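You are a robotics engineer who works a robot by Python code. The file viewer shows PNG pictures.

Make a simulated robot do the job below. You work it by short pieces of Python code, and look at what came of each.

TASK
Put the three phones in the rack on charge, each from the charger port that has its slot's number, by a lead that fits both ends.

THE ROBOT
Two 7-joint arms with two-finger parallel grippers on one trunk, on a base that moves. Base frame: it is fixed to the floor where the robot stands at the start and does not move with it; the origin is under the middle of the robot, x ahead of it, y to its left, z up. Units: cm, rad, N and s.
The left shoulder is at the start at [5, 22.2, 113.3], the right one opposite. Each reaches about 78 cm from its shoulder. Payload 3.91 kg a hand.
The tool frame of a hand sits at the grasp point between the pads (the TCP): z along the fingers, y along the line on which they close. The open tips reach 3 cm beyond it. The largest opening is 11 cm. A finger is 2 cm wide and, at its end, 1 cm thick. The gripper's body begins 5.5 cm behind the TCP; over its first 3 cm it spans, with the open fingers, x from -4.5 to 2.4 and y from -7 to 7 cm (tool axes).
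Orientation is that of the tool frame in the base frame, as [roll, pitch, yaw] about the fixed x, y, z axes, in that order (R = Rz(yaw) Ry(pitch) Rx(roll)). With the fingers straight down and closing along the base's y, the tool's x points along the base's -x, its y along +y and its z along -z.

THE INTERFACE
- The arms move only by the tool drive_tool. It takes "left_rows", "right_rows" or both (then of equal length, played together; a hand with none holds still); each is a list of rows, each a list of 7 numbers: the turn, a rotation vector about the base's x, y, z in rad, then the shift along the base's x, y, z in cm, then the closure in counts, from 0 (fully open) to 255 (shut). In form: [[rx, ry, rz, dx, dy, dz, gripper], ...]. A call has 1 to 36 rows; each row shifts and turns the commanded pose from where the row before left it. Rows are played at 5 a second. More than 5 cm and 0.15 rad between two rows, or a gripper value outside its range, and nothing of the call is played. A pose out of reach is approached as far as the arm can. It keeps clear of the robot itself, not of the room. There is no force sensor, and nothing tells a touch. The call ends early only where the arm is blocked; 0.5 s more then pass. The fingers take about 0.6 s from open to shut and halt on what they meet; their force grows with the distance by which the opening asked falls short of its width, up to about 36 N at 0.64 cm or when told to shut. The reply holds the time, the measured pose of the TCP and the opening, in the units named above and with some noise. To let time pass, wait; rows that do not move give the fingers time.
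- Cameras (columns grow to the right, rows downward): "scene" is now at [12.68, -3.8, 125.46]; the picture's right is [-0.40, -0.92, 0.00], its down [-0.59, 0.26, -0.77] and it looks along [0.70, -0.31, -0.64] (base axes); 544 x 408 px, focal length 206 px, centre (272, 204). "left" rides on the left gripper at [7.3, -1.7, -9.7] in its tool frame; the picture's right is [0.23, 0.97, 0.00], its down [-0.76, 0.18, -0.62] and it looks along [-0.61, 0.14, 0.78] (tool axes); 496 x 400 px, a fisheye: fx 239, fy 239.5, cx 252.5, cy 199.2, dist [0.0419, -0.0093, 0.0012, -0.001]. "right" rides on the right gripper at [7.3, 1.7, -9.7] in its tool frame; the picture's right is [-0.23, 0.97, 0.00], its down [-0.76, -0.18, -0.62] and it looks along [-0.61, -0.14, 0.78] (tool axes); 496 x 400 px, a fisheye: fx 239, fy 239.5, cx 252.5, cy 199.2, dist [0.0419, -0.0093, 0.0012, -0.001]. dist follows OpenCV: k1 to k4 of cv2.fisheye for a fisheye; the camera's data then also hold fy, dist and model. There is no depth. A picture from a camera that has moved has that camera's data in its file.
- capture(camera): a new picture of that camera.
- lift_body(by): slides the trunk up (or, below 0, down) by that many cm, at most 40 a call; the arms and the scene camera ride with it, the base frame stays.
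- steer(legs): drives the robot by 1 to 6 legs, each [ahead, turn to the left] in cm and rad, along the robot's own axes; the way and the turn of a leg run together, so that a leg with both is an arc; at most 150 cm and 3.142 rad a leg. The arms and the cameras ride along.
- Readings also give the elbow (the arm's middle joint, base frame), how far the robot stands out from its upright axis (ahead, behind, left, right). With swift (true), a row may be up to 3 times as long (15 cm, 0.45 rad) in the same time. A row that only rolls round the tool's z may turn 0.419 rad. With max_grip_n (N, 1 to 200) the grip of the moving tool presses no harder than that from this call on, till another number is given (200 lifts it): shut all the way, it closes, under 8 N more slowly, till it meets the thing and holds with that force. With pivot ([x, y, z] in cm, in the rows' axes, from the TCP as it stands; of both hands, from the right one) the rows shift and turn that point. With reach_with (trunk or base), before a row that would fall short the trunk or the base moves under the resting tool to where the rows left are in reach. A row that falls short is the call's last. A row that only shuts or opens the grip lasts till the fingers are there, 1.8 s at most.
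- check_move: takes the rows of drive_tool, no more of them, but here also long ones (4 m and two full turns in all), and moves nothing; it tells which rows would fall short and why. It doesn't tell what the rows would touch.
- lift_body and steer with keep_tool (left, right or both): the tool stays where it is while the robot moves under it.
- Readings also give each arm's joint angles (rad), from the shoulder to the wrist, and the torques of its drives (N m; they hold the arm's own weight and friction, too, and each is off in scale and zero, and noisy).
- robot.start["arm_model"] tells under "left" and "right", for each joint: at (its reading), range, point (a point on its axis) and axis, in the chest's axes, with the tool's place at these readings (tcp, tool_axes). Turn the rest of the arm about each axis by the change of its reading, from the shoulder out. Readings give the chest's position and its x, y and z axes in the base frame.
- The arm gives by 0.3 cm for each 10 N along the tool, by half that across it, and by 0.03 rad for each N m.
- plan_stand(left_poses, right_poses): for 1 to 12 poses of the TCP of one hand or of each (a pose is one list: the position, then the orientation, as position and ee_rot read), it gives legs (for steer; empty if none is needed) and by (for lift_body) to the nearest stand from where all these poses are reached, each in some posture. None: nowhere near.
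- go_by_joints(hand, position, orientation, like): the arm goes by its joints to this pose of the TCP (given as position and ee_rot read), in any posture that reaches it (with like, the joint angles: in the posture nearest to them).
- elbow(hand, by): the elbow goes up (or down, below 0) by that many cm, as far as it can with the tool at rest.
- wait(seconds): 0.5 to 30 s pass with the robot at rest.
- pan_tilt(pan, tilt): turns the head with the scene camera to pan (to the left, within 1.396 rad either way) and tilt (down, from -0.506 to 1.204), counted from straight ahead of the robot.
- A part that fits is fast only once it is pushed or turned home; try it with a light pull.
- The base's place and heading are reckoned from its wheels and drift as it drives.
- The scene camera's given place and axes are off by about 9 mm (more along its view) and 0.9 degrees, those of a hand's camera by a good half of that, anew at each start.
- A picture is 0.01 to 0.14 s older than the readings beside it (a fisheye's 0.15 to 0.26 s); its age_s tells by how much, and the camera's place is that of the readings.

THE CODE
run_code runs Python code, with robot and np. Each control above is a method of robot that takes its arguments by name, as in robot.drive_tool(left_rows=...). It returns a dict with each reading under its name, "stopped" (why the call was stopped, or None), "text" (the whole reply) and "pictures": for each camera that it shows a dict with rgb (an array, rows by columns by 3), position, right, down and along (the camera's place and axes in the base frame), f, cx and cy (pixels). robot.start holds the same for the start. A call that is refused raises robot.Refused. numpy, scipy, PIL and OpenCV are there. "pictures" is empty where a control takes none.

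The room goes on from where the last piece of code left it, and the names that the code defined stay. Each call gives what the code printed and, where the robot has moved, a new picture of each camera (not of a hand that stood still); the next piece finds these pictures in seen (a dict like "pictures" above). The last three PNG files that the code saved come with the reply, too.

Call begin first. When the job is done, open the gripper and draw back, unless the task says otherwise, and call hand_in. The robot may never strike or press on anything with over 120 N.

Request:
begin()

```text
The code runs in /workdir/runs/start0.
time_s: 0.0
left_position: [33.84, -4.21, 121.16]
left_ee_rot: [3.141, 0.0, -3.141]
left_gripper_width: 10.99
left_joint angles: [2.318, 0.093, -1.567, 1.393, 2.299, -1.756, 1.372]
left_joint torques: [9.48, 2.92, 5.77, -3.35, 0.1, -0.08, 0.16]
left_elbow: [27.1, 23.03, 133.69]
right_position: [28.57, -36.78, 108.77]
right_ee_rot: [3.141, 0.001, -3.14]
right_gripper_width: 11.01
right_joint angles: [0.333, 1.827, 0.079, 2.154, 2.012, -1.772, 0.593]
right_joint torques: [4.31, 7.91, 5.08, -1.7, 0.03, 0.01, 0.08]
right_elbow: [4.47, -51.15, 121.13]
trunk travel left (down, up): [-37.5, 10.7]
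robot x, y, heading: [-0.04, 0.06, -0.001]
stands out: [38.4, 29.3, 29.3, 58.0]
chest position: [-0.04, -0.03, 113.33]
chest axes: [[1.0, 0.0, 0.0], [0.0, 1.0, 0.0], [0.0, 0.0, 1.0]]
head pan, tilt: [-0.412, 0.698]
at 0 s; pictures: scene, right, left
```

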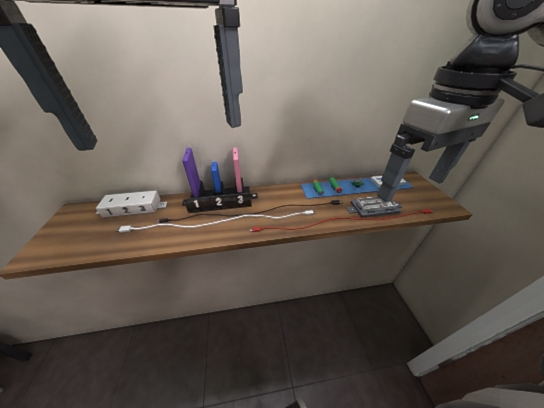

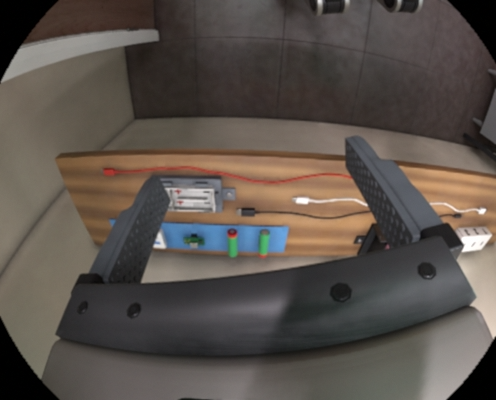

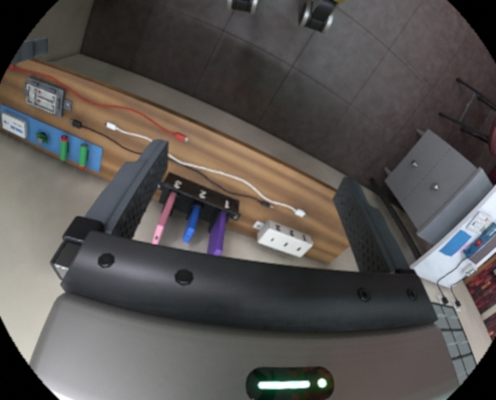

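```python
import numpy as np, cv2, json
from PIL import Image
from scipy.spatial.transform import Rotation as Rot
print(robot.start.keys())
for k,v in robot.start.items():
    if k not in ('pictures','text'):
        print(k, v)
for k,p in robot.start['pictures'].items():
    print(k, {a:(b if a!='rgb' else b.shape) for a,b in p.items()})
def save(img,name,scale=2,crop=None):
    if crop is not None:
        x0,y0,x1,y1=crop; img=img[y0:y1,x0:x1]
    im=cv2.resize(img,None,fx=scale,fy=scale,interpolation=cv2.INTER_CUBIC)
    Image.fromarray(im).save(name)
P=robot.start['pictures']
save(P['scene']['rgb'],'a.png',4,(60,130,460,280))
save(P['left']['rgb'],'b.png',4,(0,50,360,280))
save(P['right']['rgb'],'c.png',3,(50,130,496,280))
```

```text
dict_keys(['stopped', 'text', 'time_s', 'left_position', 'left_ee_rot', 'left_gripper_width', 'left_joint angles', 'left_joint torques', 'left_elbow', 'right_position', 'right_ee_rot', 'right_gripper_width', 'right_joint angles', 'right_joint torques', 'right_elbow', 'trunk travel left (down, up)', 'robot x, y, heading', 'stands out', 'chest position', 'chest axes', 'head pan, tilt', 'pictures', 'arm_model'])
stopped None
time_s 0.0
left_position [33.84, -4.21, 121.16]
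left_ee_rot [3.141, 0.0, -3.141]
left_gripper_width 10.99
left_joint angles [2.318, 0.093, -1.567, 1.393, 2.299, -1.756, 1.372]
left_joint torques [9.48, 2.92, 5.77, -3.35, 0.1, -0.08, 0.16]
left_elbow [27.1, 23.03, 133.69]
right_position [28.57, -36.78, 108.77]
right_ee_rot [3.141, 0.001, -3.14]
right_gripper_width 11.01
right_joint angles [0.333, 1.827, 0.079, 2.154, 2.012, -1.772, 0.593]
right_joint torques [4.31, 7.91, 5.08, -1.7, 0.03, 0.01, 0.08]
right_elbow [4.47, -51.15, 121.13]
trunk travel left (down, up) [-37.5, 10.7]
robot x, y, heading [-0.04, 0.06, -0.001]
stands out [38.4, 29.3, 29.3, 58.0]
chest position [-0.04, -0.03, 113.33]
chest axes [[1.0, 0.0, 0.0], [0.0, 1.0, 0.0], [0.0, 0.0, 1.0]]
head pan, tilt [-0.412, 0.698]
arm_model {'left': {'at': [2.31727, 0.09268, -1.56713, 1.3926, 2.2986, -1.75598, 1.37235], 'range': [[-1.15192, 2.96706], [-0.40143, 2.56563], [-2.56563, 2.56563], [0.03491, 2.51327], [-2.86234, 2.86234], [-2.00713, 2.00713], [-3.00197, 3.00197]], 'point': [[5.0, 15.78, 0.0], [5.0, 22.22, 0.0], [11.53, 23.05, 6.04], [26.88, 22.99, 20.25], [30.09, 14.64, 23.26], [33.89, -4.23, 26.87], [33.89, -4.23, 21.37]], 'axis': [[0.0, -1.0, 0.0], [-0.679, 0.0, 0.7341], [-0.731, -0.0926, -0.6761], [0.6793, -0.0036, -0.7339], [-0.194, 0.9635, -0.1843], [-0.9803, -0.1973, 0.0], [0.0, 0.0002, 1.0]], 'slides': [False, False, False, False, False, False, False], 'tcp': [33.89, -4.23, 7.87], 'tool_axes': [[-1.0, -0.0002, 0.0], [-0.0002, 1.0, -0.0002], [0.0, -0.0002, -1.0]]}, 'right': {'at': [0.33249, 1.82736, 0.07784, 2.15374, 2.01202, -1.77116, 0.59359], 'range': [[-1.15192, 2.96706], [-0.40143, 2.56563], [-2.56563, 2.56563], [0.03491, 2.51327], [-2.86234, 2.86234], [-2.00713, 2.00713], [-3.00197, 3.00197]], 'point': [[5.0, -15.78, 0.0], [5.0, -22.22, 0.0], [4.26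, -30.86, 2.14], [4.37, -50.97, 7.93], [12.72, -47.5, 10.6], [28.62, -36.75, 14.5], [28.62, -36.76, 9.0]], 'axis': [[0.0, -1.0, 0.0], [-0.9452, 0.0, -0.3264], [-0.0829, -0.9673, 0.2399], [-0.3883, 0.2531, 0.8861], [0.8119, 0.5489, 0.199], [0.5601, -0.8284, 0.0], [0.0, 0.0, -1.0]], 'slides': [False, False, False, False, False, False, False], 'tcp': [28.62, -36.76, -4.5], 'tool_axes': [[-1.0, -0.001, 0.0], [-0.001, 1.0, 0.0], [0.0, 0.0, -1.0]]}}
scene {'position': array([ 12.68,  -3.8 , 125.46]), 'right': array([-0.4007, -0.9162,  0.    ]), 'down': array([-0.5887,  0.2574, -0.7663]), 'along': array([ 0.7021, -0.307 , -0.6425]), 'f': 205.9, 'cx': 272.0, 'cy': 204.0, 'age_s': 0.03, 'rgb': (408, 544, 3)}
right {'position': array([ 21.39, -35.13, 118.48]), 'right': array([ 2.261e-01,  9.742e-01, -1.000e-04]), 'down': array([ 0.7621, -0.1768,  0.6229]), 'along': array([ 0.6068, -0.1409, -0.7823]), 'f': 239.0, 'cx': 252.5, 'cy': 199.2, 'fy': 239.5, 'dist': array([ 0.0419, -0.0093,  0.0012, -0.001 ]), 'model': 'fisheye', 'age_s': 0.213, 'rgb': (400, 496, 3)}
left {'position': array([ 26.6 ,  -5.9 , 130.95]), 'right': array([-0.2279,  0.9737, -0.0011]), 'down': array([0.7616, 0.1789, 0.6229]), 'along': array([ 0.6067,  0.1412, -0.7824]), 'f': 239.0, 'cx': 252.5, 'cy': 199.2, 'fy': 239.5, 'dist': array([ 0.0419, -0.0093,  0.0012, -0.001 ]), 'model': 'fisheye', 'age_s': 0.171, 'rgb': (400, 496, 3)}
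at 0 s; pictures: a.png, b.png, c.png
```

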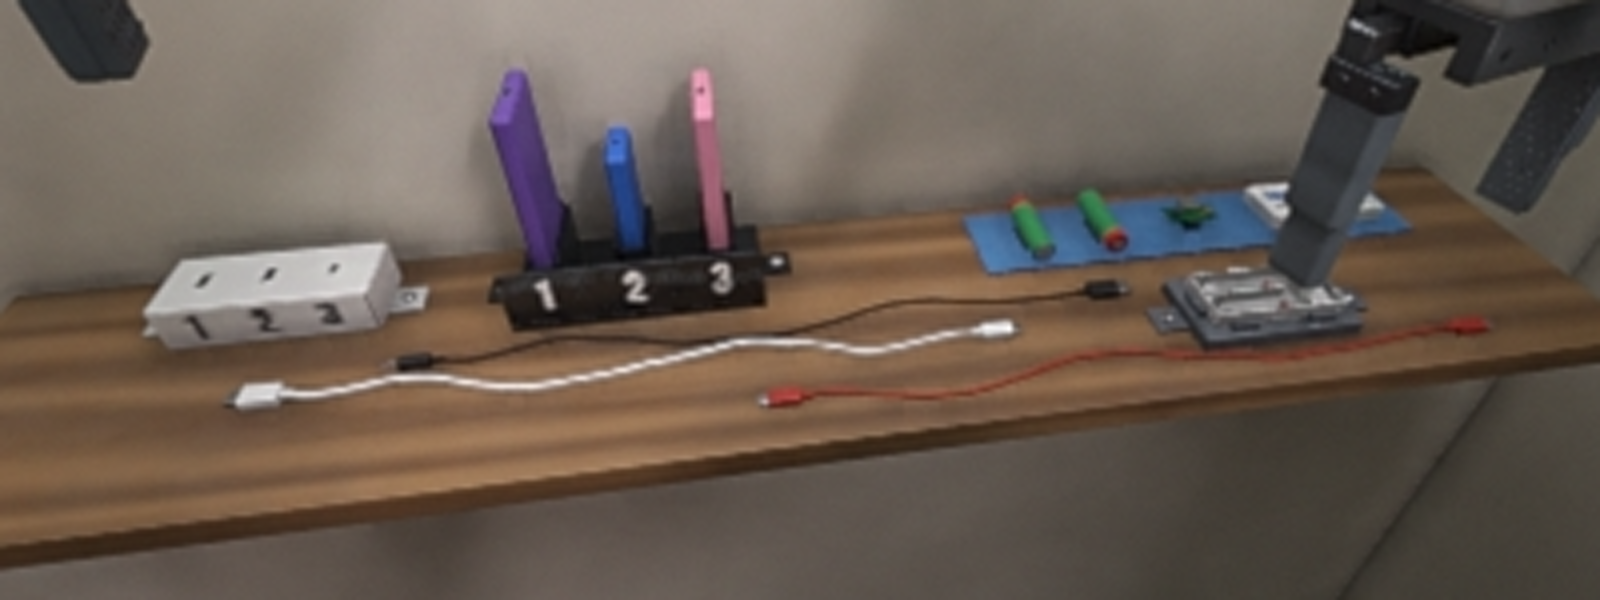

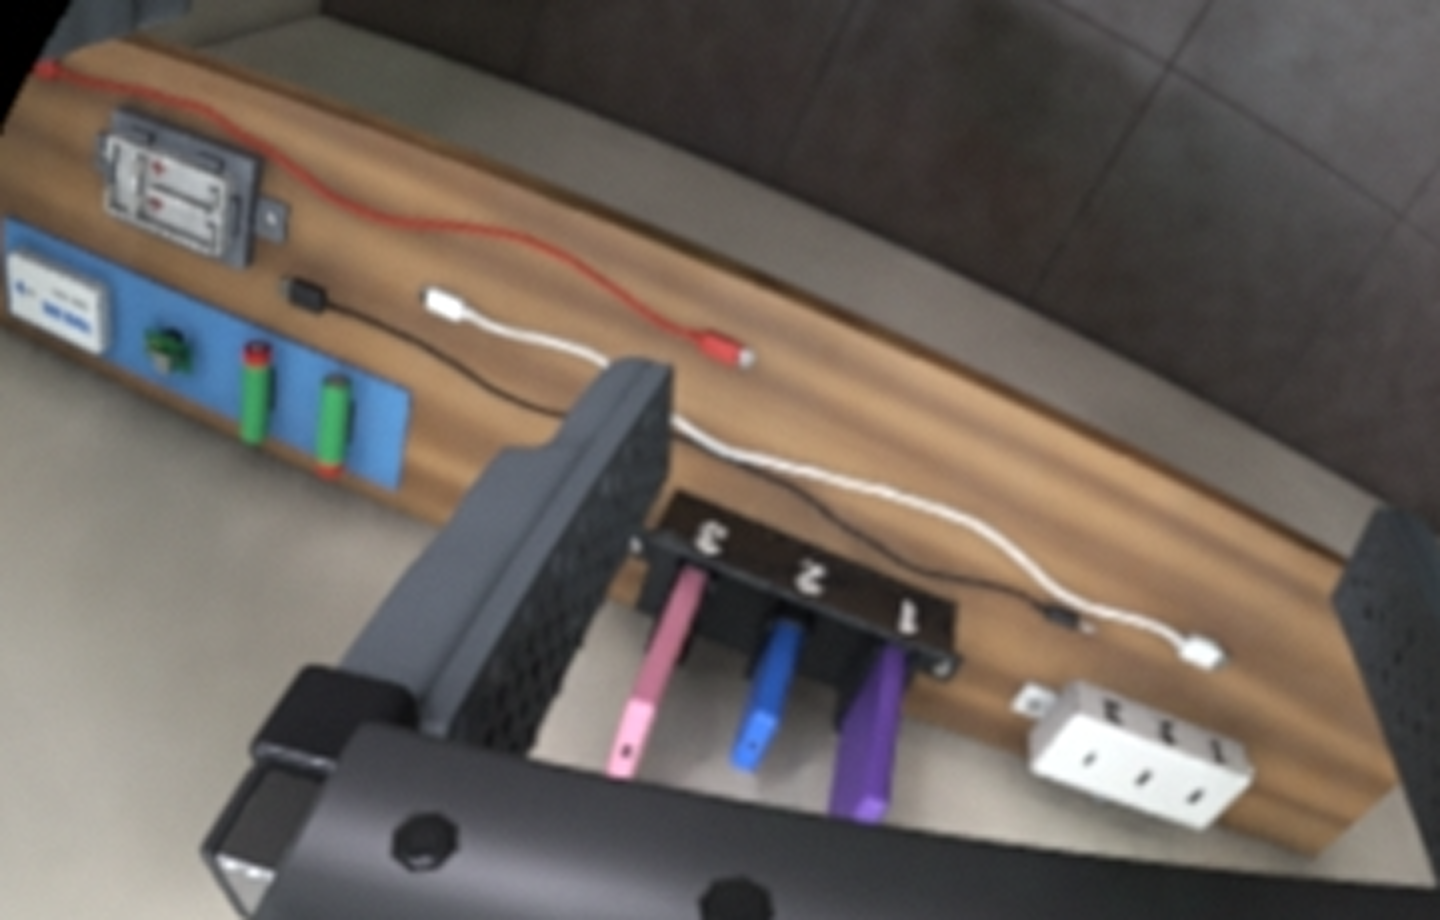

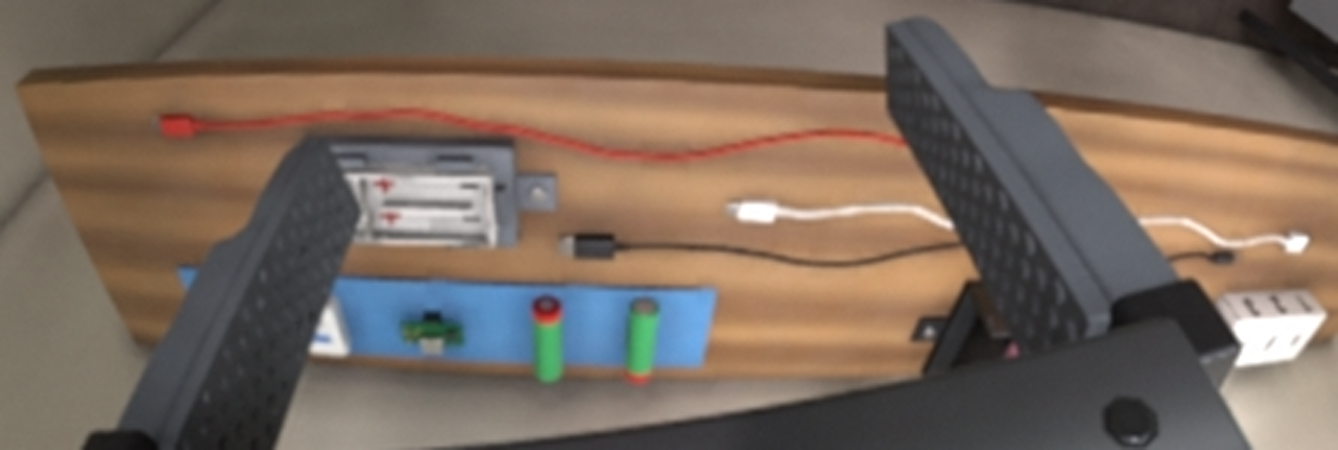

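```python
import time
def ray(p,u,v):
    if p.get('model')=='fisheye':
        K=np.array([[p['f'],0,p['cx']],[0,p['fy'],p['cy']],[0,0,1.]])
        x=(u-p['cx'])/p['f']; y=(v-p['cy'])/p['fy']
        td=np.hypot(x,y); th=td; k=p['dist']
        for _ in range(20):
            f=th*(1+k[0]*th**2+k[1]*th**4+k[2]*th**6+k[3]*th**8)-td
            th-=f/(1+3*k[0]*th**2+5*k[1]*th**4+7*k[2]*th**6+9*k[3]*th**8)
        s=np.sin(th)/td if td>1e-9 else 1
        d=np.array([x*s,y*s,np.cos(th)])
    else:
        d=np.array([(u-p['cx'])/p['f'],(v-p['cy'])/p['f'],1.])
    D=d[0]*np.array(p['right'])+d[1]*np.array(p['down'])+d[2]*np.array(p['along'])
    return np.array(p['position'],float),D/np.linalg.norm(D)
def proj(p,X):
    X=np.atleast_2d(np.array(X,float))-np.array(p['position'])
    x=X@np.array(p['right']);y=X@np.array(p['down']);z=X@np.array(p['along'])
    if p.get('model')=='fisheye':
        r=np.hypot(x,y); th=np.arctan2(r,z); k=p['dist']
        td=th*(1+k[0]*th**2+k[1]*th**4+k[2]*th**6+k[3]*th**8)
        s=td/np.maximum(r,1e-12)
        o=np.stack([p['cx']+p['f']*x*s,p['cy']+p['fy']*y*s],1)
    else:
        o=np.stack([p['cx']+p['f']*x/z,p['cy']+p['f']*y/z],1)
    return o if len(o)>1 else o[0]
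def tri(obs):
    A=np.zeros((3,3));b=np.zeros(3)
    rs=[ray(*o) for o in obs]
    for o,d in rs:
        M=np.eye(3)-np.outer(d,d);A+=M;b+=M@o
    X=np.linalg.solve(A,b)
    return X,[round(float(np.linalg.norm(np.cross(X-o,d))),2) for o,d in rs]
def onz(p,u,v,z):
    o,d=ray(p,u,v); return o+d*(z-o[2])/d[2]
np.set_printoptions(precision=3,suppress=True,linewidth=160)
S,L,R_=P['scene'],P['left'],P['right']
s=lambda x,y:(S,60+x/4,130+y/4)
l=lambda x,y:(L,x/4,50+y/4)
r=lambda x,y:(R_,50+x/3,130+y/3)
print('port1',tri([s(205,279),l(1196,797)]))
print('port2',tri([s(269,273),l(1144,778)]))
print('port3',tri([s(334,268),l(1090,759)]))
print('ph3',tri([s(701,90),l(626,750)]))
print('ph2',tri([s(617,142),l(752,745)]))
print('whiteL',tri([s(258,396),l(1201,652),r(1296,241)]))
print('whiteR',tri([s(997,328),l(445,303),r(756,211)]))
print('blackL',tri([s(414,360),l(1060,615),r(1222,257)]))
print('blackR',tri([s(1102,290),l(308,295),r(595,245)]))
print('redL',tri([s(785,397),l(720,348)]))
print('redR',tri([s(1467,325),l(45,70),r(178,125)]))
print('shelf far corner L',tri([s(18,295),l(1316,855)]))
print('shelf near corner R',tri([(S,472,214),r(20,78)]))
```

```text
port1 (array([76.944, 20.745, 86.025]), [0.7, 0.7])
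port2 (array([75.236, 16.078, 86.405]), [0.78, 0.78])
port3 (array([74.212, 11.685, 86.27 ]), [0.74, 0.74])
ph3 (array([ 64.177, -16.132, 100.345]), [0.71, 0.71])
ph2 (array([ 66.778, -10.28 ,  96.27 ]), [0.73, 0.73])
whiteL (array([63.736, 16.4  , 85.144]), [0.94, 0.84, 0.54])
whiteR (array([ 49.445, -32.374,  84.89 ]), [0.54, 0.49, 0.24])
blackL (array([62.813,  6.572, 85.325]), [0.94, 0.87, 0.49])
blackR (array([ 50.308, -42.581,  84.413]), [0.53, 0.46, 0.24])
redL (array([ 49.909, -16.005,  83.968]), [0.62, 0.62])
redR (array([ 36.492, -67.078,  82.654]), [0.54, 0.16, 0.39])
shelf far corner L (array([87.332, 37.124, 81.903]), [0.67, 0.67])
shelf near corner R (array([ 29.186, -75.656,  84.55 ]), [0.75, 0.75])
at 0 s; pictures: none, as the robot has not moved
```

```python
for uv in [(2,276),(150,254),(300,236),(472,214)]:
    print(uv,onz(S,*uv,83))
for uv in [(65,204),(200,192),(300,183),(415,172)]:
    print(uv,onz(S,*uv,83))
for uv in [(410,365),(393,283),(30,342),(207,313),(440,405)]:
    print('floor',uv,onz(S,*uv,0))
ims=[]
for pan,tilt in [(-1.3,0.7),(1.3,0.7),(0.4,1.1),(-0.5,1.2)]:
    robot.pan_tilt(pan=pan,tilt=tilt)
    c=robot.capture(camera='scene'); ims.append(c['pictures']['scene']['rgb'])
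Image.fromarray(np.vstack([np.hstack(ims[:2]),np.hstack(ims[2:])])).save('a.png')
print(c['text'])
robot.pan_tilt(pan=-0.25,tilt=0.7)
```

```text
(2, 276) [60.327 42.11  83.   ]
(150, 254) [53.499 11.49  83.   ]
(300, 236) [ 43.684 -25.632  83.   ]
(472, 214) [ 30.439 -77.789  83.   ]
(65, 204) [85.701 36.783 83.   ]
(200, 192) [74.933 -3.915 83.   ]
(300, 183) [ 65.922 -38.247  83.   ]
(415, 172) [ 54.483 -83.569  83.   ]
floor (410, 365) [  9.974 -76.527   0.   ]
floor (393, 283) [  44.932 -103.826    0.   ]
floor (30, 342) [97.162 98.464  0.   ]
floor (207, 313) [74.556 10.383  0.   ]
floor (440, 405) [ -5.322 -76.274   0.   ]
taken
at 9 s; pictures: scene, a.png
```

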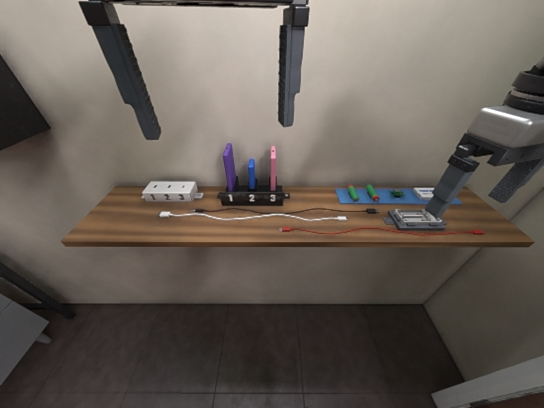

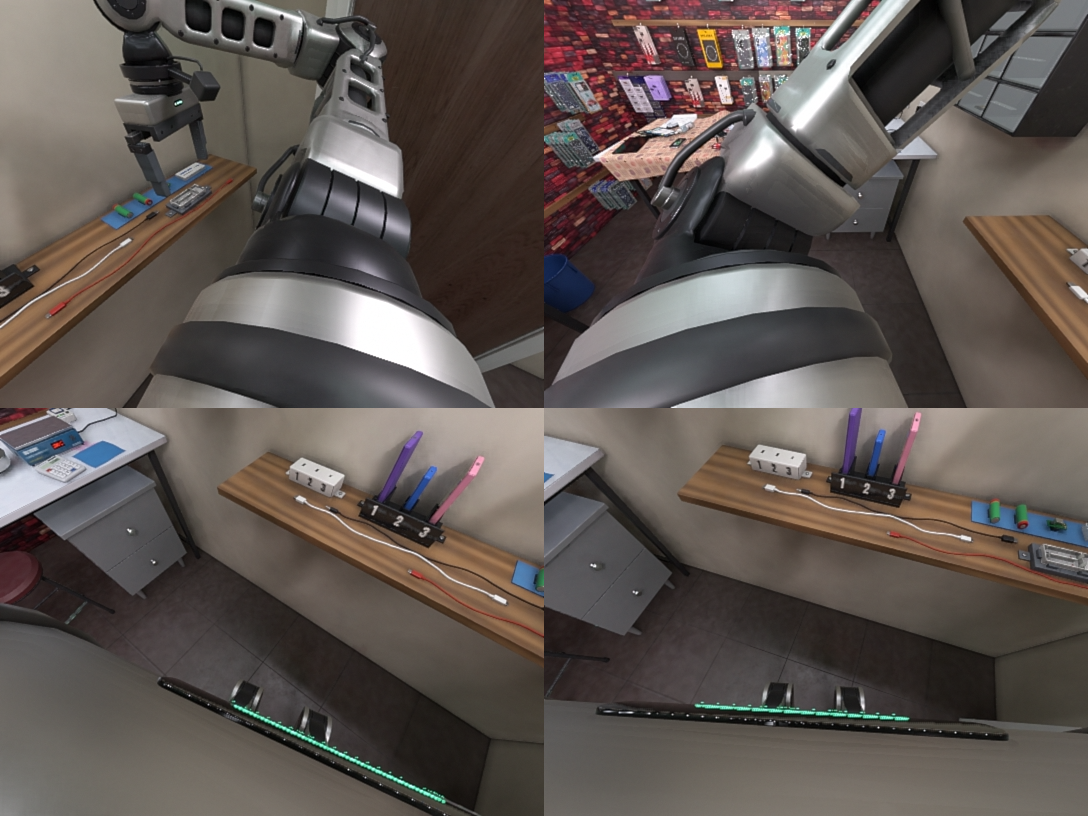

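```python
r0=robot.steer(legs=[[0,-0.25],[10,0]])
print(r0['text'])
r1=robot.pan_tilt(pan=0,tilt=0.7)
for i in range(4):
    w=robot.wait(seconds=0.5)
    print(w['left_position'],w['left_ee_rot'],w['right_position'],w['right_ee_rot'],w['robot x, y, heading'],w['chest position'])
c=robot.capture(camera='left'); print(c.keys()); print({k:v for k,v in c['pictures']['left'].items() if k!='rgb'})
```

```text
time_s: 10.9
left_position: [41.66, -15.01, 121.04]
left_ee_rot: [-3.142, 0.0, 2.894]
left_gripper_width: 10.99
left_joint angles: [2.316, 0.091, -1.567, 1.391, 2.299, -1.756, 1.372]
left_joint torques: [9.33, 3.04, 5.87, -3.35, 0.1, -0.07, 0.14]
left_elbow: [41.29, 13.05, 133.34]
right_position: [28.48, -45.1, 108.81]
right_ee_rot: [3.141, -0.001, 2.894]
right_gripper_width: 11.01
right_joint angles: [0.333, 1.827, 0.077, 2.154, 2.012, -1.772, 0.593]
right_joint torques: [4.37, 7.71, 5.03, -1.68, 0.02, 0.03, 0.11]
right_elbow: [1.49, -52.8, 121.22]
trunk travel left (down, up): [-37.5, 10.7]
robot x, y, heading: [9.85, -2.4, -0.246]
stands out: [38.4, 29.3, 29.3, 58.0]
chest position: [9.73, -2.48, 113.23]
chest axes: [[0.9693, -0.2457, -0.0005], [0.2457, 0.9693, 0.0], [0.0005, -0.0001, 1.0]]
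head pan, tilt: [-0.25, 0.698]
[41.67, -15.01, 121.06] [-3.142, 0.0, 2.894] [28.49, -45.1, 108.82] [3.141, -0.001, 2.894] [9.9, -2.41, -0.246] [9.75, -2.48, 113.23]
[41.67, -15.01, 121.06] [-3.142, 0.0, 2.894] [28.49, -45.1, 108.82] [3.141, -0.001, 2.894] [9.9, -2.41, -0.246] [9.75, -2.48, 113.23]
[41.67, -15.01, 121.06] [-3.142, 0.0, 2.894] [28.49, -45.1, 108.82] [3.141, -0.001, 2.894] [9.9, -2.41, -0.246] [9.75, -2.48, 113.23]
[41.67, -15.01, 121.06] [-3.142, 0.0, 2.894] [28.49, -45.1, 108.82] [3.141, -0.001, 2.894] [9.9, -2.41, -0.246] [9.75, -2.48, 113.23]
dict_keys(['stopped', 'text', 'taken', 'pictures'])
{'position': array([ 34.1 , -14.83, 130.99]), 'right': array([0.017, 1.   , 0.   ]), 'down': array([ 0.782, -0.013,  0.623]), 'along': array([ 0.623, -0.011, -0.782]), 'f': 239.0, 'cx': 252.5, 'cy': 199.2, 'fy': 239.5, 'dist': array([ 0.042, -0.009,  0.001, -0.001]), 'model': 'fisheye', 'age_s': 0.186}
at 14 s; pictures: scene, right, left
```

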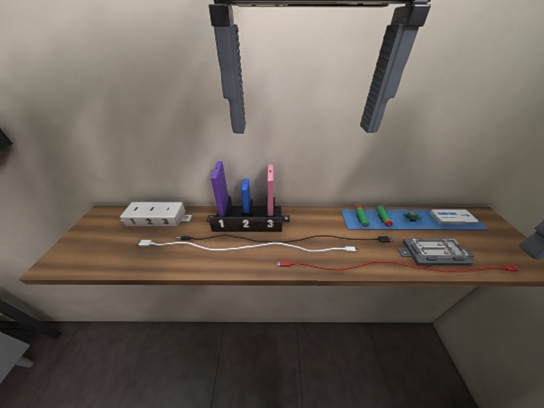

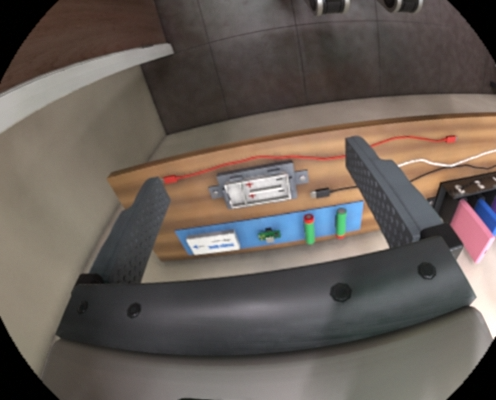

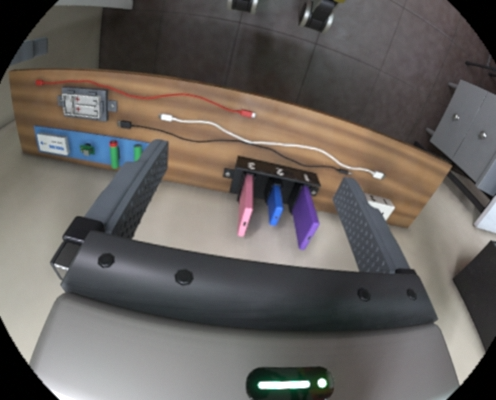

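```python
H=-0.247
RW=Rot.from_euler('z',H).as_matrix()   # W->base
def toW(v): return RW.T@np.array(v,float)
def toB(v): return RW@np.array(v,float)
ST={'r':w}
GR={'left':0,'right':0}
def upd(r):
    if 'left_position' in r: ST['r']=r
    return r
def pose(h,r=None):
    r=r or ST['r']
    return toW(r[h+'_position']), RW.T@Rot.from_euler('xyz',r[h+'_ee_rot']).as_matrix()
def rv(v): return Rot.from_rotvec(v).as_matrix()
def Rx(t): return rv([t,0,0])
def Ry(t): return rv([0,t,0])
def Rz(t): return rv([0,0,t])
RD=np.diag([-1.,1,-1])
d2r=np.pi/180
def mkrows(p0,R0,p1,R1,g,step=4.0,astep=0.13,nmin=1):
    dp=np.array(p1,float)-p0; w=Rot.from_matrix(R1@R0.T).as_rotvec()
    n=int(max(nmin,np.ceil(np.linalg.norm(dp)/step),np.ceil(np.linalg.norm(w)/astep)))
    return [list(map(float,list(toB(w/n))+list(toB(dp/n))+[g]))]*n
def pathrows(h,wps,g=None,step=4.0,astep=0.13):
    p,R=pose(h); rows=[]
    g=GR[h] if g is None else g
    for (p1,R1) in wps:
        p1=p if p1 is None else np.array(p1,float); R1=R if R1 is None else R1
        rows+=mkrows(p,R,p1,R1,g,step,astep); p,R=p1,R1
    return rows,p,R
def move(h,p1=None,R1=None,g=None,step=4.0,astep=0.13,via=[],quiet=False,**kw):
    rows,p,R=pathrows(h,list(via)+[(p1,R1)],g,step,astep)
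    if g is not None: GR[h]=g
    for i in range(0,len(rows),36):
        r=upd(robot.drive_tool(**{h+'_rows':rows[i:i+36]},**kw))
        if r['stopped']:
            print('STOPPED',r['stopped']); break
    pm,Rm=pose(h)
    e=pm-p; ea=Rot.from_matrix(Rm@R.T).as_rotvec()
    if not quiet or np.linalg.norm(e)>0.3: print(h,'at',pm,'err',e,'aerr',ea,'w',r[h+'_gripper_width'])
    return r
def check(h,wps):
    rows,_,_=pathrows(h,wps,step=10,astep=0.3)
    return robot.check_move(**{h+'_rows':rows[:36]})['text']
CAL={'left':np.zeros(6),'right':np.zeros(6),'scene':np.zeros(6)}
PICS=[]
def wpic(p,cam):
    q=dict(p); q['cam']=cam
    Rc=np.stack([toW(p['right']),toW(p['down']),toW(p['along'])],1)
    U,_,Vt=np.linalg.svd(Rc); q['R0']=U@Vt; q['p0']=toW(p['position'])
    return applycal(q)
def applycal(q,cal=None):
    c=CAL[q['cam']] if cal is None else cal
    R=q['R0']@rv(c[:3]); q['position']=q['p0']+q['R0']@c[3:6]
    q['right'],q['down'],q['along']=R[:,0],R[:,1],R[:,2]
    return q
def snap(cam,n=1,settle=0.5):
    if settle: upd(robot.wait(seconds=settle))
    ps=[robot.capture(camera=cam)['pictures'][cam] for _ in range(n)]
    q=wpic(ps[-1],cam)
    if n>1:
        q['rgb']=np.mean([p['rgb'].astype(np.float32) for p in ps],0).round().astype(np.uint8)
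    q['left']=pose('left'); q['righth']=pose('right'); q['id']=len(PICS); q['t']=ST['r']['time_s']
    PICS.append(q); return q
def view(q,X,fov_cm=6,size=600,up=(0,0,1),gain=1.0,gamma=1.0):
    "virtual pinhole view from the camera's place, centred on X, fov_cm wide at X"
    o=q['position']; d=np.array(X,float)-o; D=np.linalg.norm(d); z=d/D
    x=np.cross(z,np.array(up,float)); x/=np.linalg.norm(x); y=np.cross(z,x)
    W_,H_=(size,size) if np.isscalar(size) else size
    f=W_*D/fov_cm
    u,v=np.meshgrid(np.arange(W_)-W_/2,np.arange(H_)-H_/2)
    pts=o+(u.reshape(-1,1)*x+v.reshape(-1,1)*y+f*z)/f
    uv=proj(q,pts).astype(np.float32).reshape(H_,W_,2)
    im=cv2.remap(q['rgb'],uv[...,0],uv[...,1],cv2.INTER_CUBIC)
    if gain!=1 or gamma!=1: im=(np.clip((im/255.)**gamma*gain,0,1)*255).astype(np.uint8)
    return dict(rgb=im,position=o,right=x,down=y,along=z,f=f,cx=W_/2,cy=H_/2)
def show(ims,name='a.png',cols=None):
    ims=[i['rgb'] if isinstance(i,dict) else i for i in ims]
    cols=cols or len(ims)
    h=max(i.shape[0] for i in ims); w=max(i.shape[1] for i in ims)
    rows=(len(ims)+cols-1)//cols
    o=np.zeros((rows*h,cols*w,3),np.uint8)
    for k,i in enumerate(ims): o[k//cols*h:k//cols*h+i.shape[0],k%cols*w:k%cols*w+i.shape[1]]=i
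    Image.fromarray(o).save(name)
print(pose('left'),pose('right'))
print(check('left',[([55,15,118],RD),([58,33,105],RD)]))
move('left',[58,33,105],RD,via=[([55,15,118],RD)])
q=snap('left'); save(q['rgb'],'a.png',2)
print(ST['r']['text'])
```

```text
(array([ 44.075,  -4.366, 121.06 ]), array([[-1.   ,  0.001,  0.   ],
       [ 0.001,  1.   ,  0.   ],
       [ 0.   ,  0.   , -1.   ]])) (array([ 38.652, -36.766, 108.82 ]), array([[-1.   ,  0.001, -0.001],
       [ 0.001,  1.   ,  0.001],
       [ 0.001,  0.001, -1.   ]]))
every row is in reach
left at [ 57.87  32.99 105.05] err [-0.13 -0.01  0.05] aerr [ 0.    -0.    -0.001] w 10.99
time_s: 17.6
left_position: [64.17, 17.83, 105.06]
left_ee_rot: [-3.142, 0.0, 2.894]
left_gripper_width: 10.99
left_joint angles: [1.991, 0.969, -1.824, 1.51, 1.799, -1.682, 0.524]
left_joint torques: [10.96, -4.08, 7.42, -0.9, 0.12, -0.12, 0.16]
left_elbow: [42.13, 36.76, 120.58]
right_position: [28.49, -45.09, 108.82]
right_ee_rot: [3.141, -0.001, 2.894]
right_gripper_width: 11.01
right_joint angles: [0.33, 1.831, 0.082, 2.152, 2.014, -1.772, 0.592]
right_joint torques: [4.16, 8.06, 4.73, -1.65, 0.0, -0.06, 0.14]
right_elbow: [1.37, -52.79, 121.2]
trunk travel left (down, up): [-37.5, 10.7]
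robot x, y, heading: [9.9, -2.41, -0.246]
stands out: [52.4, 29.3, 52.2, 57.9]
chest position: [9.67, -2.47, 113.16]
chest axes: [[0.9693, -0.2457, 0.0], [0.2457, 0.9693, 0.0], [0.0, 0.0, 1.0]]
head pan, tilt: [0.0, 0.698]
at 18 s; pictures: scene, left, a.png
```

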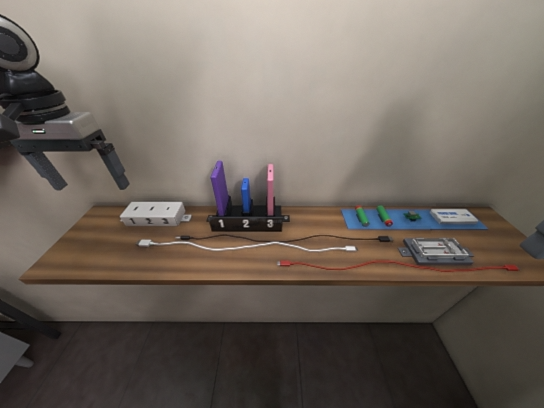

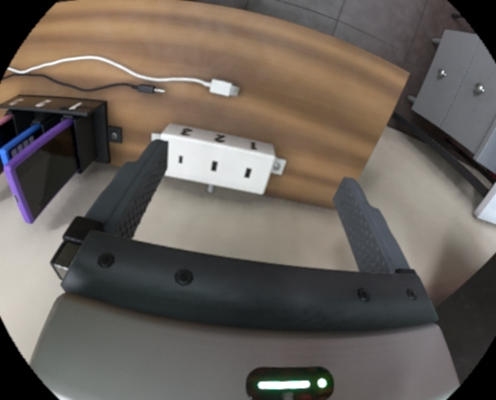

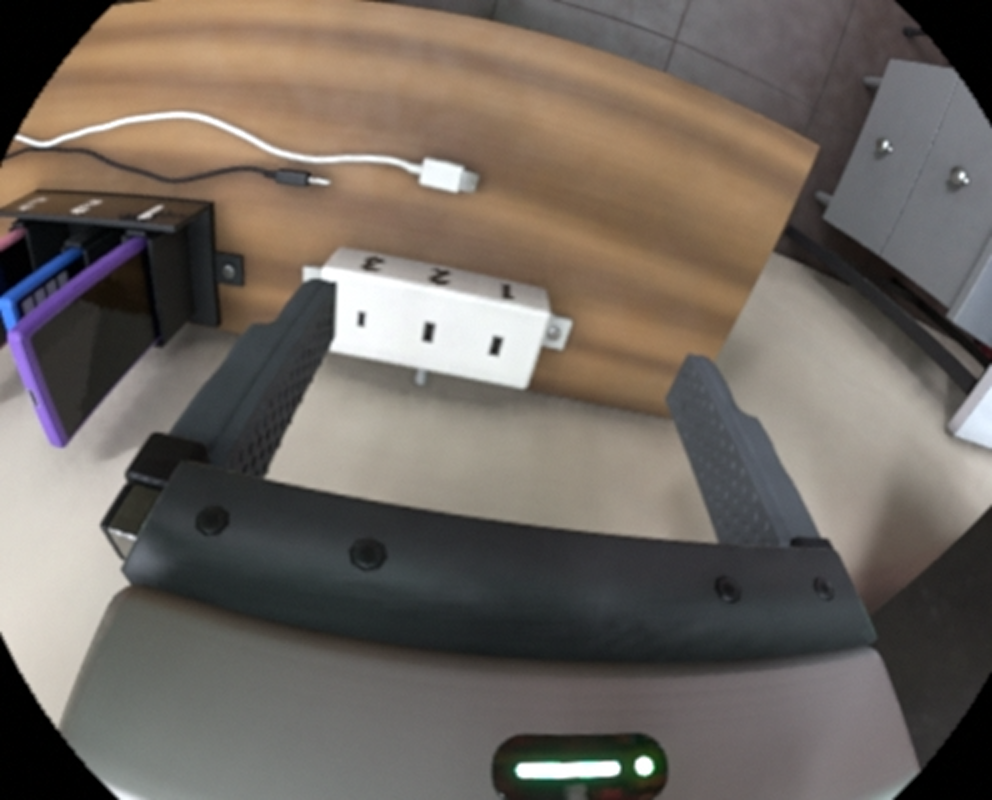

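```python
def handpts(h,wid=11):
    sy=-1 if h=='left' else 1
    pts=[]
    for x in(-1,1):
        for y in(-1,1):
            pts.append([x,y*(wid/2+1),3]); pts.append([x,y*(wid/2),3]); pts.append([x*1.2,y*(wid/2+1.6),-5])
    for x in(-4.5,2.4):
        for y in(-7,7):
            for z in(-5.5,-8.5,-11): pts.append([x,y,z])
    for dx in(-2.5,2.5):
        for dy in(-2.8,2.8):
            for dz in(-3.5,1.5): pts.append([7.3+dx,1.7*sy+dy,-9.7+dz])
    for t in np.arange(0,6.28,0.785):
        for z in(-14,-19,-23): pts.append([5*np.cos(t),5*np.sin(t),z])
    return np.array(pts,float)
def clear(h,p,R,wid=11):
    X=handpts(h,wid)@R.T+np.array(p)
    return dict(amax=round(X[:,0].max(),1),zmin=round(X[:,2].min(),1),bmin=round(X[:,1].min(),1),bmax=round(X[:,1].max(),1))
cal_ids=[q['id']]
views=[([64,35,97],RD),([63,38,96],Rz(0.6)@RD),([63,33,97],Rz(-0.6)@RD),([62,34,100],Ry(0.35)@RD),
       ([62,36,95],Ry(-0.4)@RD),([63,38,97],Rx(0.45)@RD),([63,32,97],Rx(-0.45)@RD),([60,35,98],Rz(-1.3)@RD)]
for p,R in views: print(clear('left',p,R))
print(check('left',views))
```

```text
{'amax': np.float64(69.0), 'zmin': np.float64(94.0), 'bmin': np.float64(27.9), 'bmax': np.float64(42.1)}
{'amax': np.float64(70.7), 'zmin': np.float64(93.0), 'bmin': np.float64(28.8), 'bmax': np.float64(46.3)}
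{'amax': np.float64(70.7), 'zmin': np.float64(94.0), 'bmin': np.float64(24.7), 'bmax': np.float64(40.1)}
{'amax': np.float64(74.6), 'zmin': np.float64(96.8), 'bmin': np.float64(26.9), 'bmax': np.float64(41.1)}
{'amax': np.float64(64.1), 'zmin': np.float64(91.8), 'bmin': np.float64(28.9), 'bmax': np.float64(43.1)}
{'amax': np.float64(68.0), 'zmin': np.float64(91.5), 'bmin': np.float64(23.5), 'bmax': np.float64(45.2)}
{'amax': np.float64(68.0), 'zmin': np.float64(91.5), 'bmin': np.float64(24.8), 'bmax': np.float64(46.5)}
{'amax': np.float64(67.9), 'zmin': np.float64(95.0), 'bmin': np.float64(28.8), 'bmax': np.float64(44.7)}
every row is in reach
at 18 s; pictures: scene
```

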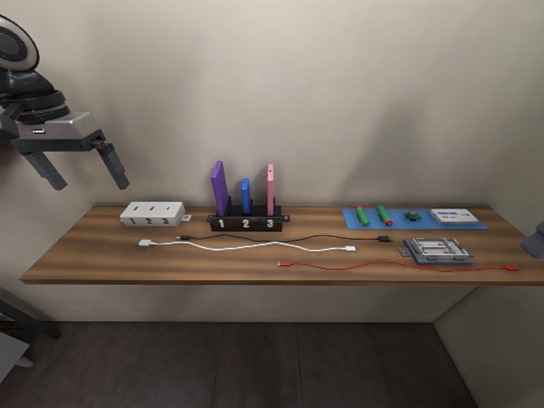

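```python
views=[([63,35,97],RD),([62,38,96],Rz(0.6)@RD),([62,33,97],Rz(-0.6)@RD),([57,34,100],Ry(0.25)@RD),
       ([62,36,95],Ry(-0.4)@RD),([63,38,97],Rx(0.45)@RD),([63,32,97],Rx(-0.45)@RD),([60,35,98],Rz(-1.3)@RD)]
for p,R in views:
    r=move('left',p,R)
    if r['stopped']: break
    q=snap('left',3); cal_ids.append(q['id'])
show([PICS[i] for i in cal_ids],'a.png',3)
```

```text
left at [63.127 35.13  96.94 ] err [ 0.127  0.13  -0.06 ] aerr [ 0.     0.002 -0.001] w 10.99
left at [61.749 37.732 96.14 ] err [-0.251 -0.268  0.14 ] aerr [-0.    -0.     0.002] w 10.99
left at [62.311 33.213 96.93 ] err [ 0.311  0.213 -0.07 ] aerr [-0.002 -0.001 -0.002] w 10.99
left at [ 56.852  33.837 100.07 ] err [-0.148 -0.163  0.07 ] aerr [-0.001 -0.003  0.004] w 10.99
left at [61.998 35.764 94.97 ] err [-0.002 -0.236 -0.03 ] aerr [ 0.004 -0.     0.   ] w 10.99
left at [62.948 38.087 96.95 ] err [-0.052  0.087 -0.05 ] aerr [ 0.001 -0.    -0.002] w 10.99
left at [62.849 31.977 96.98 ] err [-0.151 -0.023 -0.02 ] aerr [0.007 0.001 0.   ] w 10.99
left at [60.105 35.09  97.96 ] err [ 0.105  0.09  -0.04 ] aerr [-0.001  0.002 -0.004] w 10.99
at 36 s; pictures: scene, left, a.png
```

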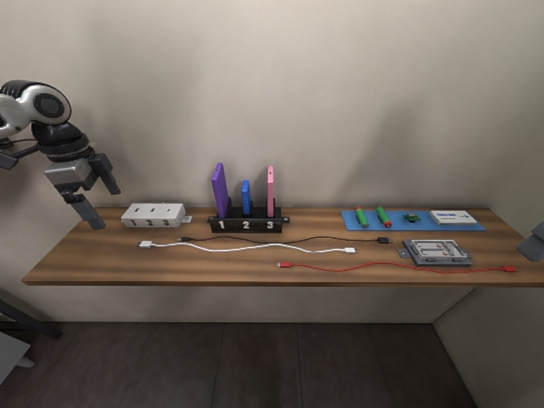

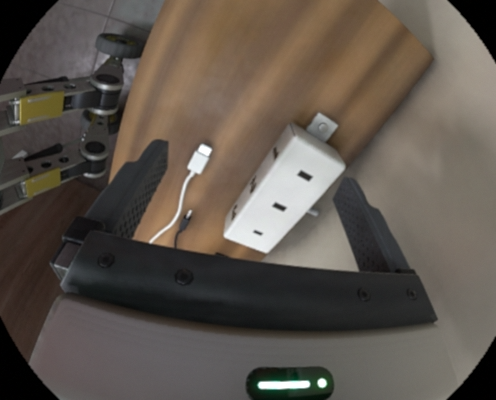

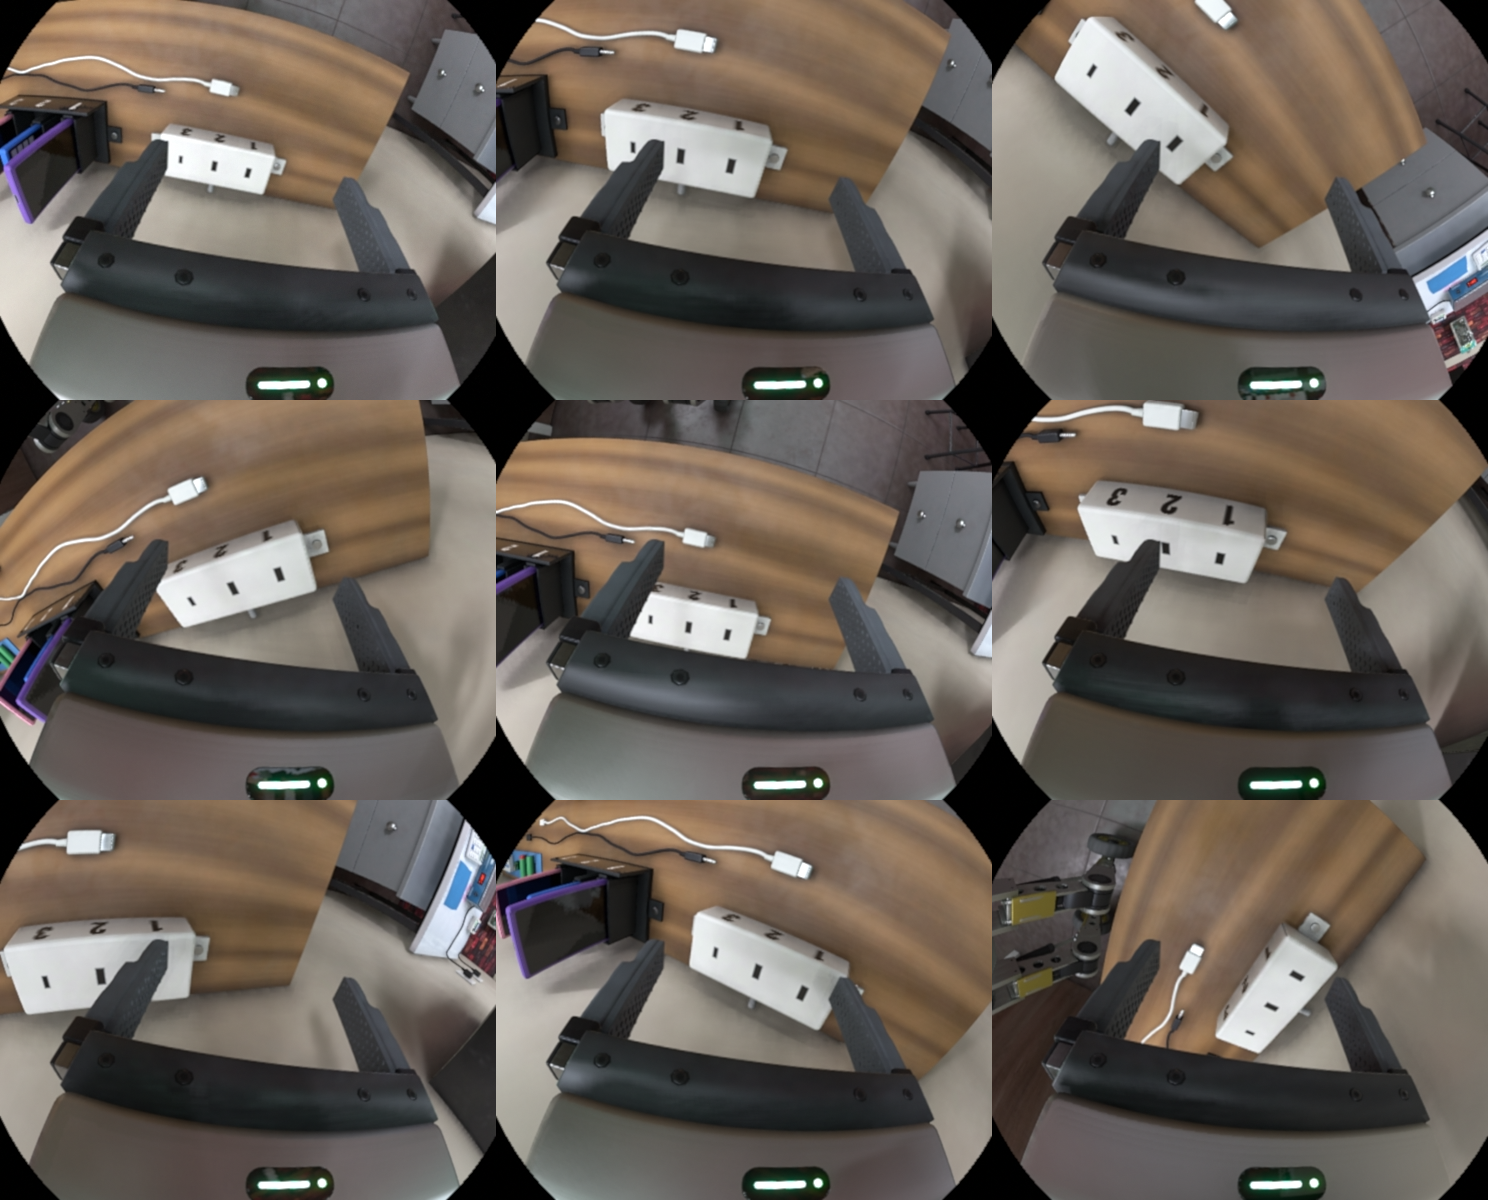

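```python
from scipy.optimize import least_squares
from scipy import ndimage as ndi
def gray(q): return q['rgb'].astype(np.float32).mean(2)
def blob(q,u,v,r=10,frac=0.12):
    g=gray(q); u0,v0=int(round(u)),int(round(v))
    w=g[v0-r:v0+r+1,u0-r:u0+r+1]
    bg=np.percentile(w,70); mn=w[r-3:r+4,r-3:r+4].min()
    d=np.clip((bg-w)/(bg-mn),0,1)
    lab,n=ndi.label(d>0.35); k=lab[r-3:r+4,r-3:r+4].max()
    m=ndi.binary_dilation(lab==k,iterations=2)
    d=np.clip((d-frac)/(0.8-frac),0,1)*m
    yy,xx=np.mgrid[-r:r+1,-r:r+1]
    return u0+(d*xx).sum()/d.sum(), v0+(d*yy).sum()/d.sum()
man={0:{1:(248,173),2:(214,166),3:(180,159)},
1:{1:(731,166),2:(680,156),3:(632,147)},
2:{1:(1175,144),2:(1132,106),3:(1092,71)},
3:{1:(279,574),2:(232,588),3:(191,601)},
4:{1:(727,634),2:(688,627),3:(650,619)},
5:{1:(1220,558),3:(1115,540)},
6:{2:(100,976),3:(46,982)},
7:{1:(802,993),2:(757,971),3:(715,952)},
8:{1:(1296,975),2:(1271,1006),3:(1249,1033)}}
OBS=[]
for k,d in man.items():
    q=PICS[cal_ids[k]]
    for j,(u,v) in d.items():
        u-=496*(k%3); v-=400*(k//3)
        uu,vv=blob(q,u,v); OBS.append((q['id'],'c%d'%j,uu,vv))
def bundle(OBS,cams=('left',),verbose=True):
    names=sorted(set(o[1] for o in OBS))
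    X0=[tri([(PICS[o[0]],o[2],o[3]) for o in OBS if o[1]==n])[0] for n in names]
    nc=len(cams)
    def res(x):
        out=[]; cache={}
        for i,n,u,v in OBS:
            if i not in cache:
                q=dict(PICS[i]); c=q['cam']
                cache[i]=applycal(q,x[6*cams.index(c):6*cams.index(c)+6] if c in cams else None)
            j=6*nc+3*names.index(n)
            out+=list(proj(cache[i],x[j:j+3])-[u,v])
        for k in range(nc): out+=list(x[6*k:6*k+3]/0.01*0.3)+list(x[6*k+3:6*k+6]/0.5*0.3)
        return np.array(out)
    s=least_squares(res,np.concatenate([CAL[c] for c in cams]+X0),loss='soft_l1',f_scale=0.6)
    r=res(s.x)[:2*len(OBS)].reshape(-1,2)
    cov=np.linalg.inv(s.jac.T@s.jac)*(r**2).mean(); sd=np.sqrt(np.diag(cov))
    if verbose:
        print('rms',np.sqrt((r**2).mean()))
        for k,c in enumerate(cams): print(c,np.round(s.x[6*k:6*k+6],4).tolist(),sd[6*k:6*k+6])
        for j,n in enumerate(names): print(n,s.x[6*nc+3*j:6*nc+3*j+3],sd[6*nc+3*j:6*nc+3*j+3])
    return s.x,names,r
x,names,r=bundle(OBS)
for o,e in zip(OBS,r): print(o[0],o[1],e)
```

```text
rms 0.4202975601608379
left [0.0076, -0.0043, 0.0059, -0.1908, -0.1881, -0.0118] [0.002 0.003 0.003 0.072 0.062 0.048]
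c1 [65.686 33.898 89.708] [0.05  0.029 0.088]
c2 [65.597 29.723 89.689] [0.064 0.051 0.128]
c3 [65.502 25.563 89.71 ] [0.051 0.066 0.087]
0 c1 [-0.229 -0.061]
0 c2 [-0.082 -0.116]
0 c3 [ 0.168 -0.025]
1 c1 [-1.28  -0.577]
1 c2 [-0.91  -0.685]
1 c3 [-0.51  -0.526]
2 c1 [0.703 0.254]
2 c2 [ 0.42  -0.092]
2 c3 [ 0.255 -0.231]
3 c1 [0.533 0.279]
3 c2 [0.655 0.075]
3 c3 [0.679 0.081]
4 c1 [0.495 0.078]
4 c2 [0.577 0.098]
4 c3 [0.611 0.215]
5 c1 [-0.136 -0.204]
5 c3 [-0.205 -0.225]
6 c2 [-0.172  0.209]
6 c3 [-0.061  0.172]
7 c1 [-0.49   0.523]
7 c2 [-0.437  0.5  ]
7 c3 [-0.423  0.479]
8 c1 [-0.281 -0.17 ]
8 c2 [-0.076 -0.205]
8 c3 [ 0.048 -0.036]
at 36 s; pictures: none, as the robot has not moved
```

```python
CAL['left']=x[:6].copy()
for q in PICS: applycal(q)
def m9(k,u,v): return (PICS[cal_ids[k]],u-496*(k%3),v-400*(k//3))
print('far corner',tri([m9(2,1261,247),m9(3,430,555),m9(6,290,985),m9(8,1425,858)]))
print('near corner',tri([m9(0,409,73),m9(2,1421,147),m9(4,897,511),m9(5,1487,467)]))
print('screw',tri([m9(0,277,166),m9(1,773,158),m9(2,1219,157),m9(3,315,543),m9(5,1273,539),m9(8,1316,928)]))
print('white plug',tri([m9(0,220,87),m9(1,689,41),m9(3,182,492),m9(4,694,537),m9(6,84,841),m9(7,786,864),m9(8,1191,964)]))
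print('barrel tip',tri([m9(0,165,91),m9(1,615,52),m9(3,134,537),m9(4,635,541),m9(5,1076,435),m9(7,716,862)]))
print('purple corner',tri([m9(0,29,222),m9(7,524,977)]),tri([m9(0,7,167),m9(7,507,911)]))
print('cord end',tri([m9(0,210,191),m9(1,681,194),m9(2,1108,144),m9(3,254,617),m9(7,750,1007),m9(8,1311,1014)]))
move('left',[55,30,112],RD)
ph_ids=[]
for p,R in [([58,10,112],RD),([61,2,111],RD)]:
    move('left',p,R); q=snap('left',3); ph_ids.append(q['id'])
show([cv2.resize(PICS[i]['rgb'],None,fx=1.6,fy=1.6) for i in ph_ids])
```

```text
far corner (array([71.255, 50.412, 86.169]), [0.2, 0.18, 0.07, 0.11])
near corner (array([49.819, 48.348, 88.974]), [1.49, 0.46, 1.09, 2.13])
screw (array([65.656, 37.909, 86.69 ]), [0.05, 0.11, 0.14, 0.2, 0.12, 0.23])
white plug (array([56.848, 28.749, 86.758]), [0.07, 0.08, 0.09, 0.1, 0.09, 0.08, 0.22])
barrel tip (array([58.33 , 22.272, 86.615]), [0.06, 0.08, 0.14, 0.1, 0.08, 0.07])
purple corner (array([ 68.684,  10.798, 101.632]), [0.02, 0.02]) (array([ 61.858,  10.743, 101.57 ]), [0.05, 0.05])
cord end (array([71.213, 29.573, 87.611]), [0.11, 0.14, 0.09, 0.08, 0.12, 0.13])
left at [ 54.876  30.059 112.01 ] err [-0.124  0.059  0.01 ] aerr [ 0.006 -0.005 -0.003] w 10.99
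left at [ 57.929   9.976 111.93 ] err [-0.071 -0.024 -0.07 ] aerr [-0.003  0.004 -0.001] w 10.99
left at [ 61.239   1.88  111.07 ] err [ 0.239 -0.12   0.07 ] aerr [-0.004  0.002 -0.001] w 10.99
at 43 s; pictures: scene, left, a.png
```

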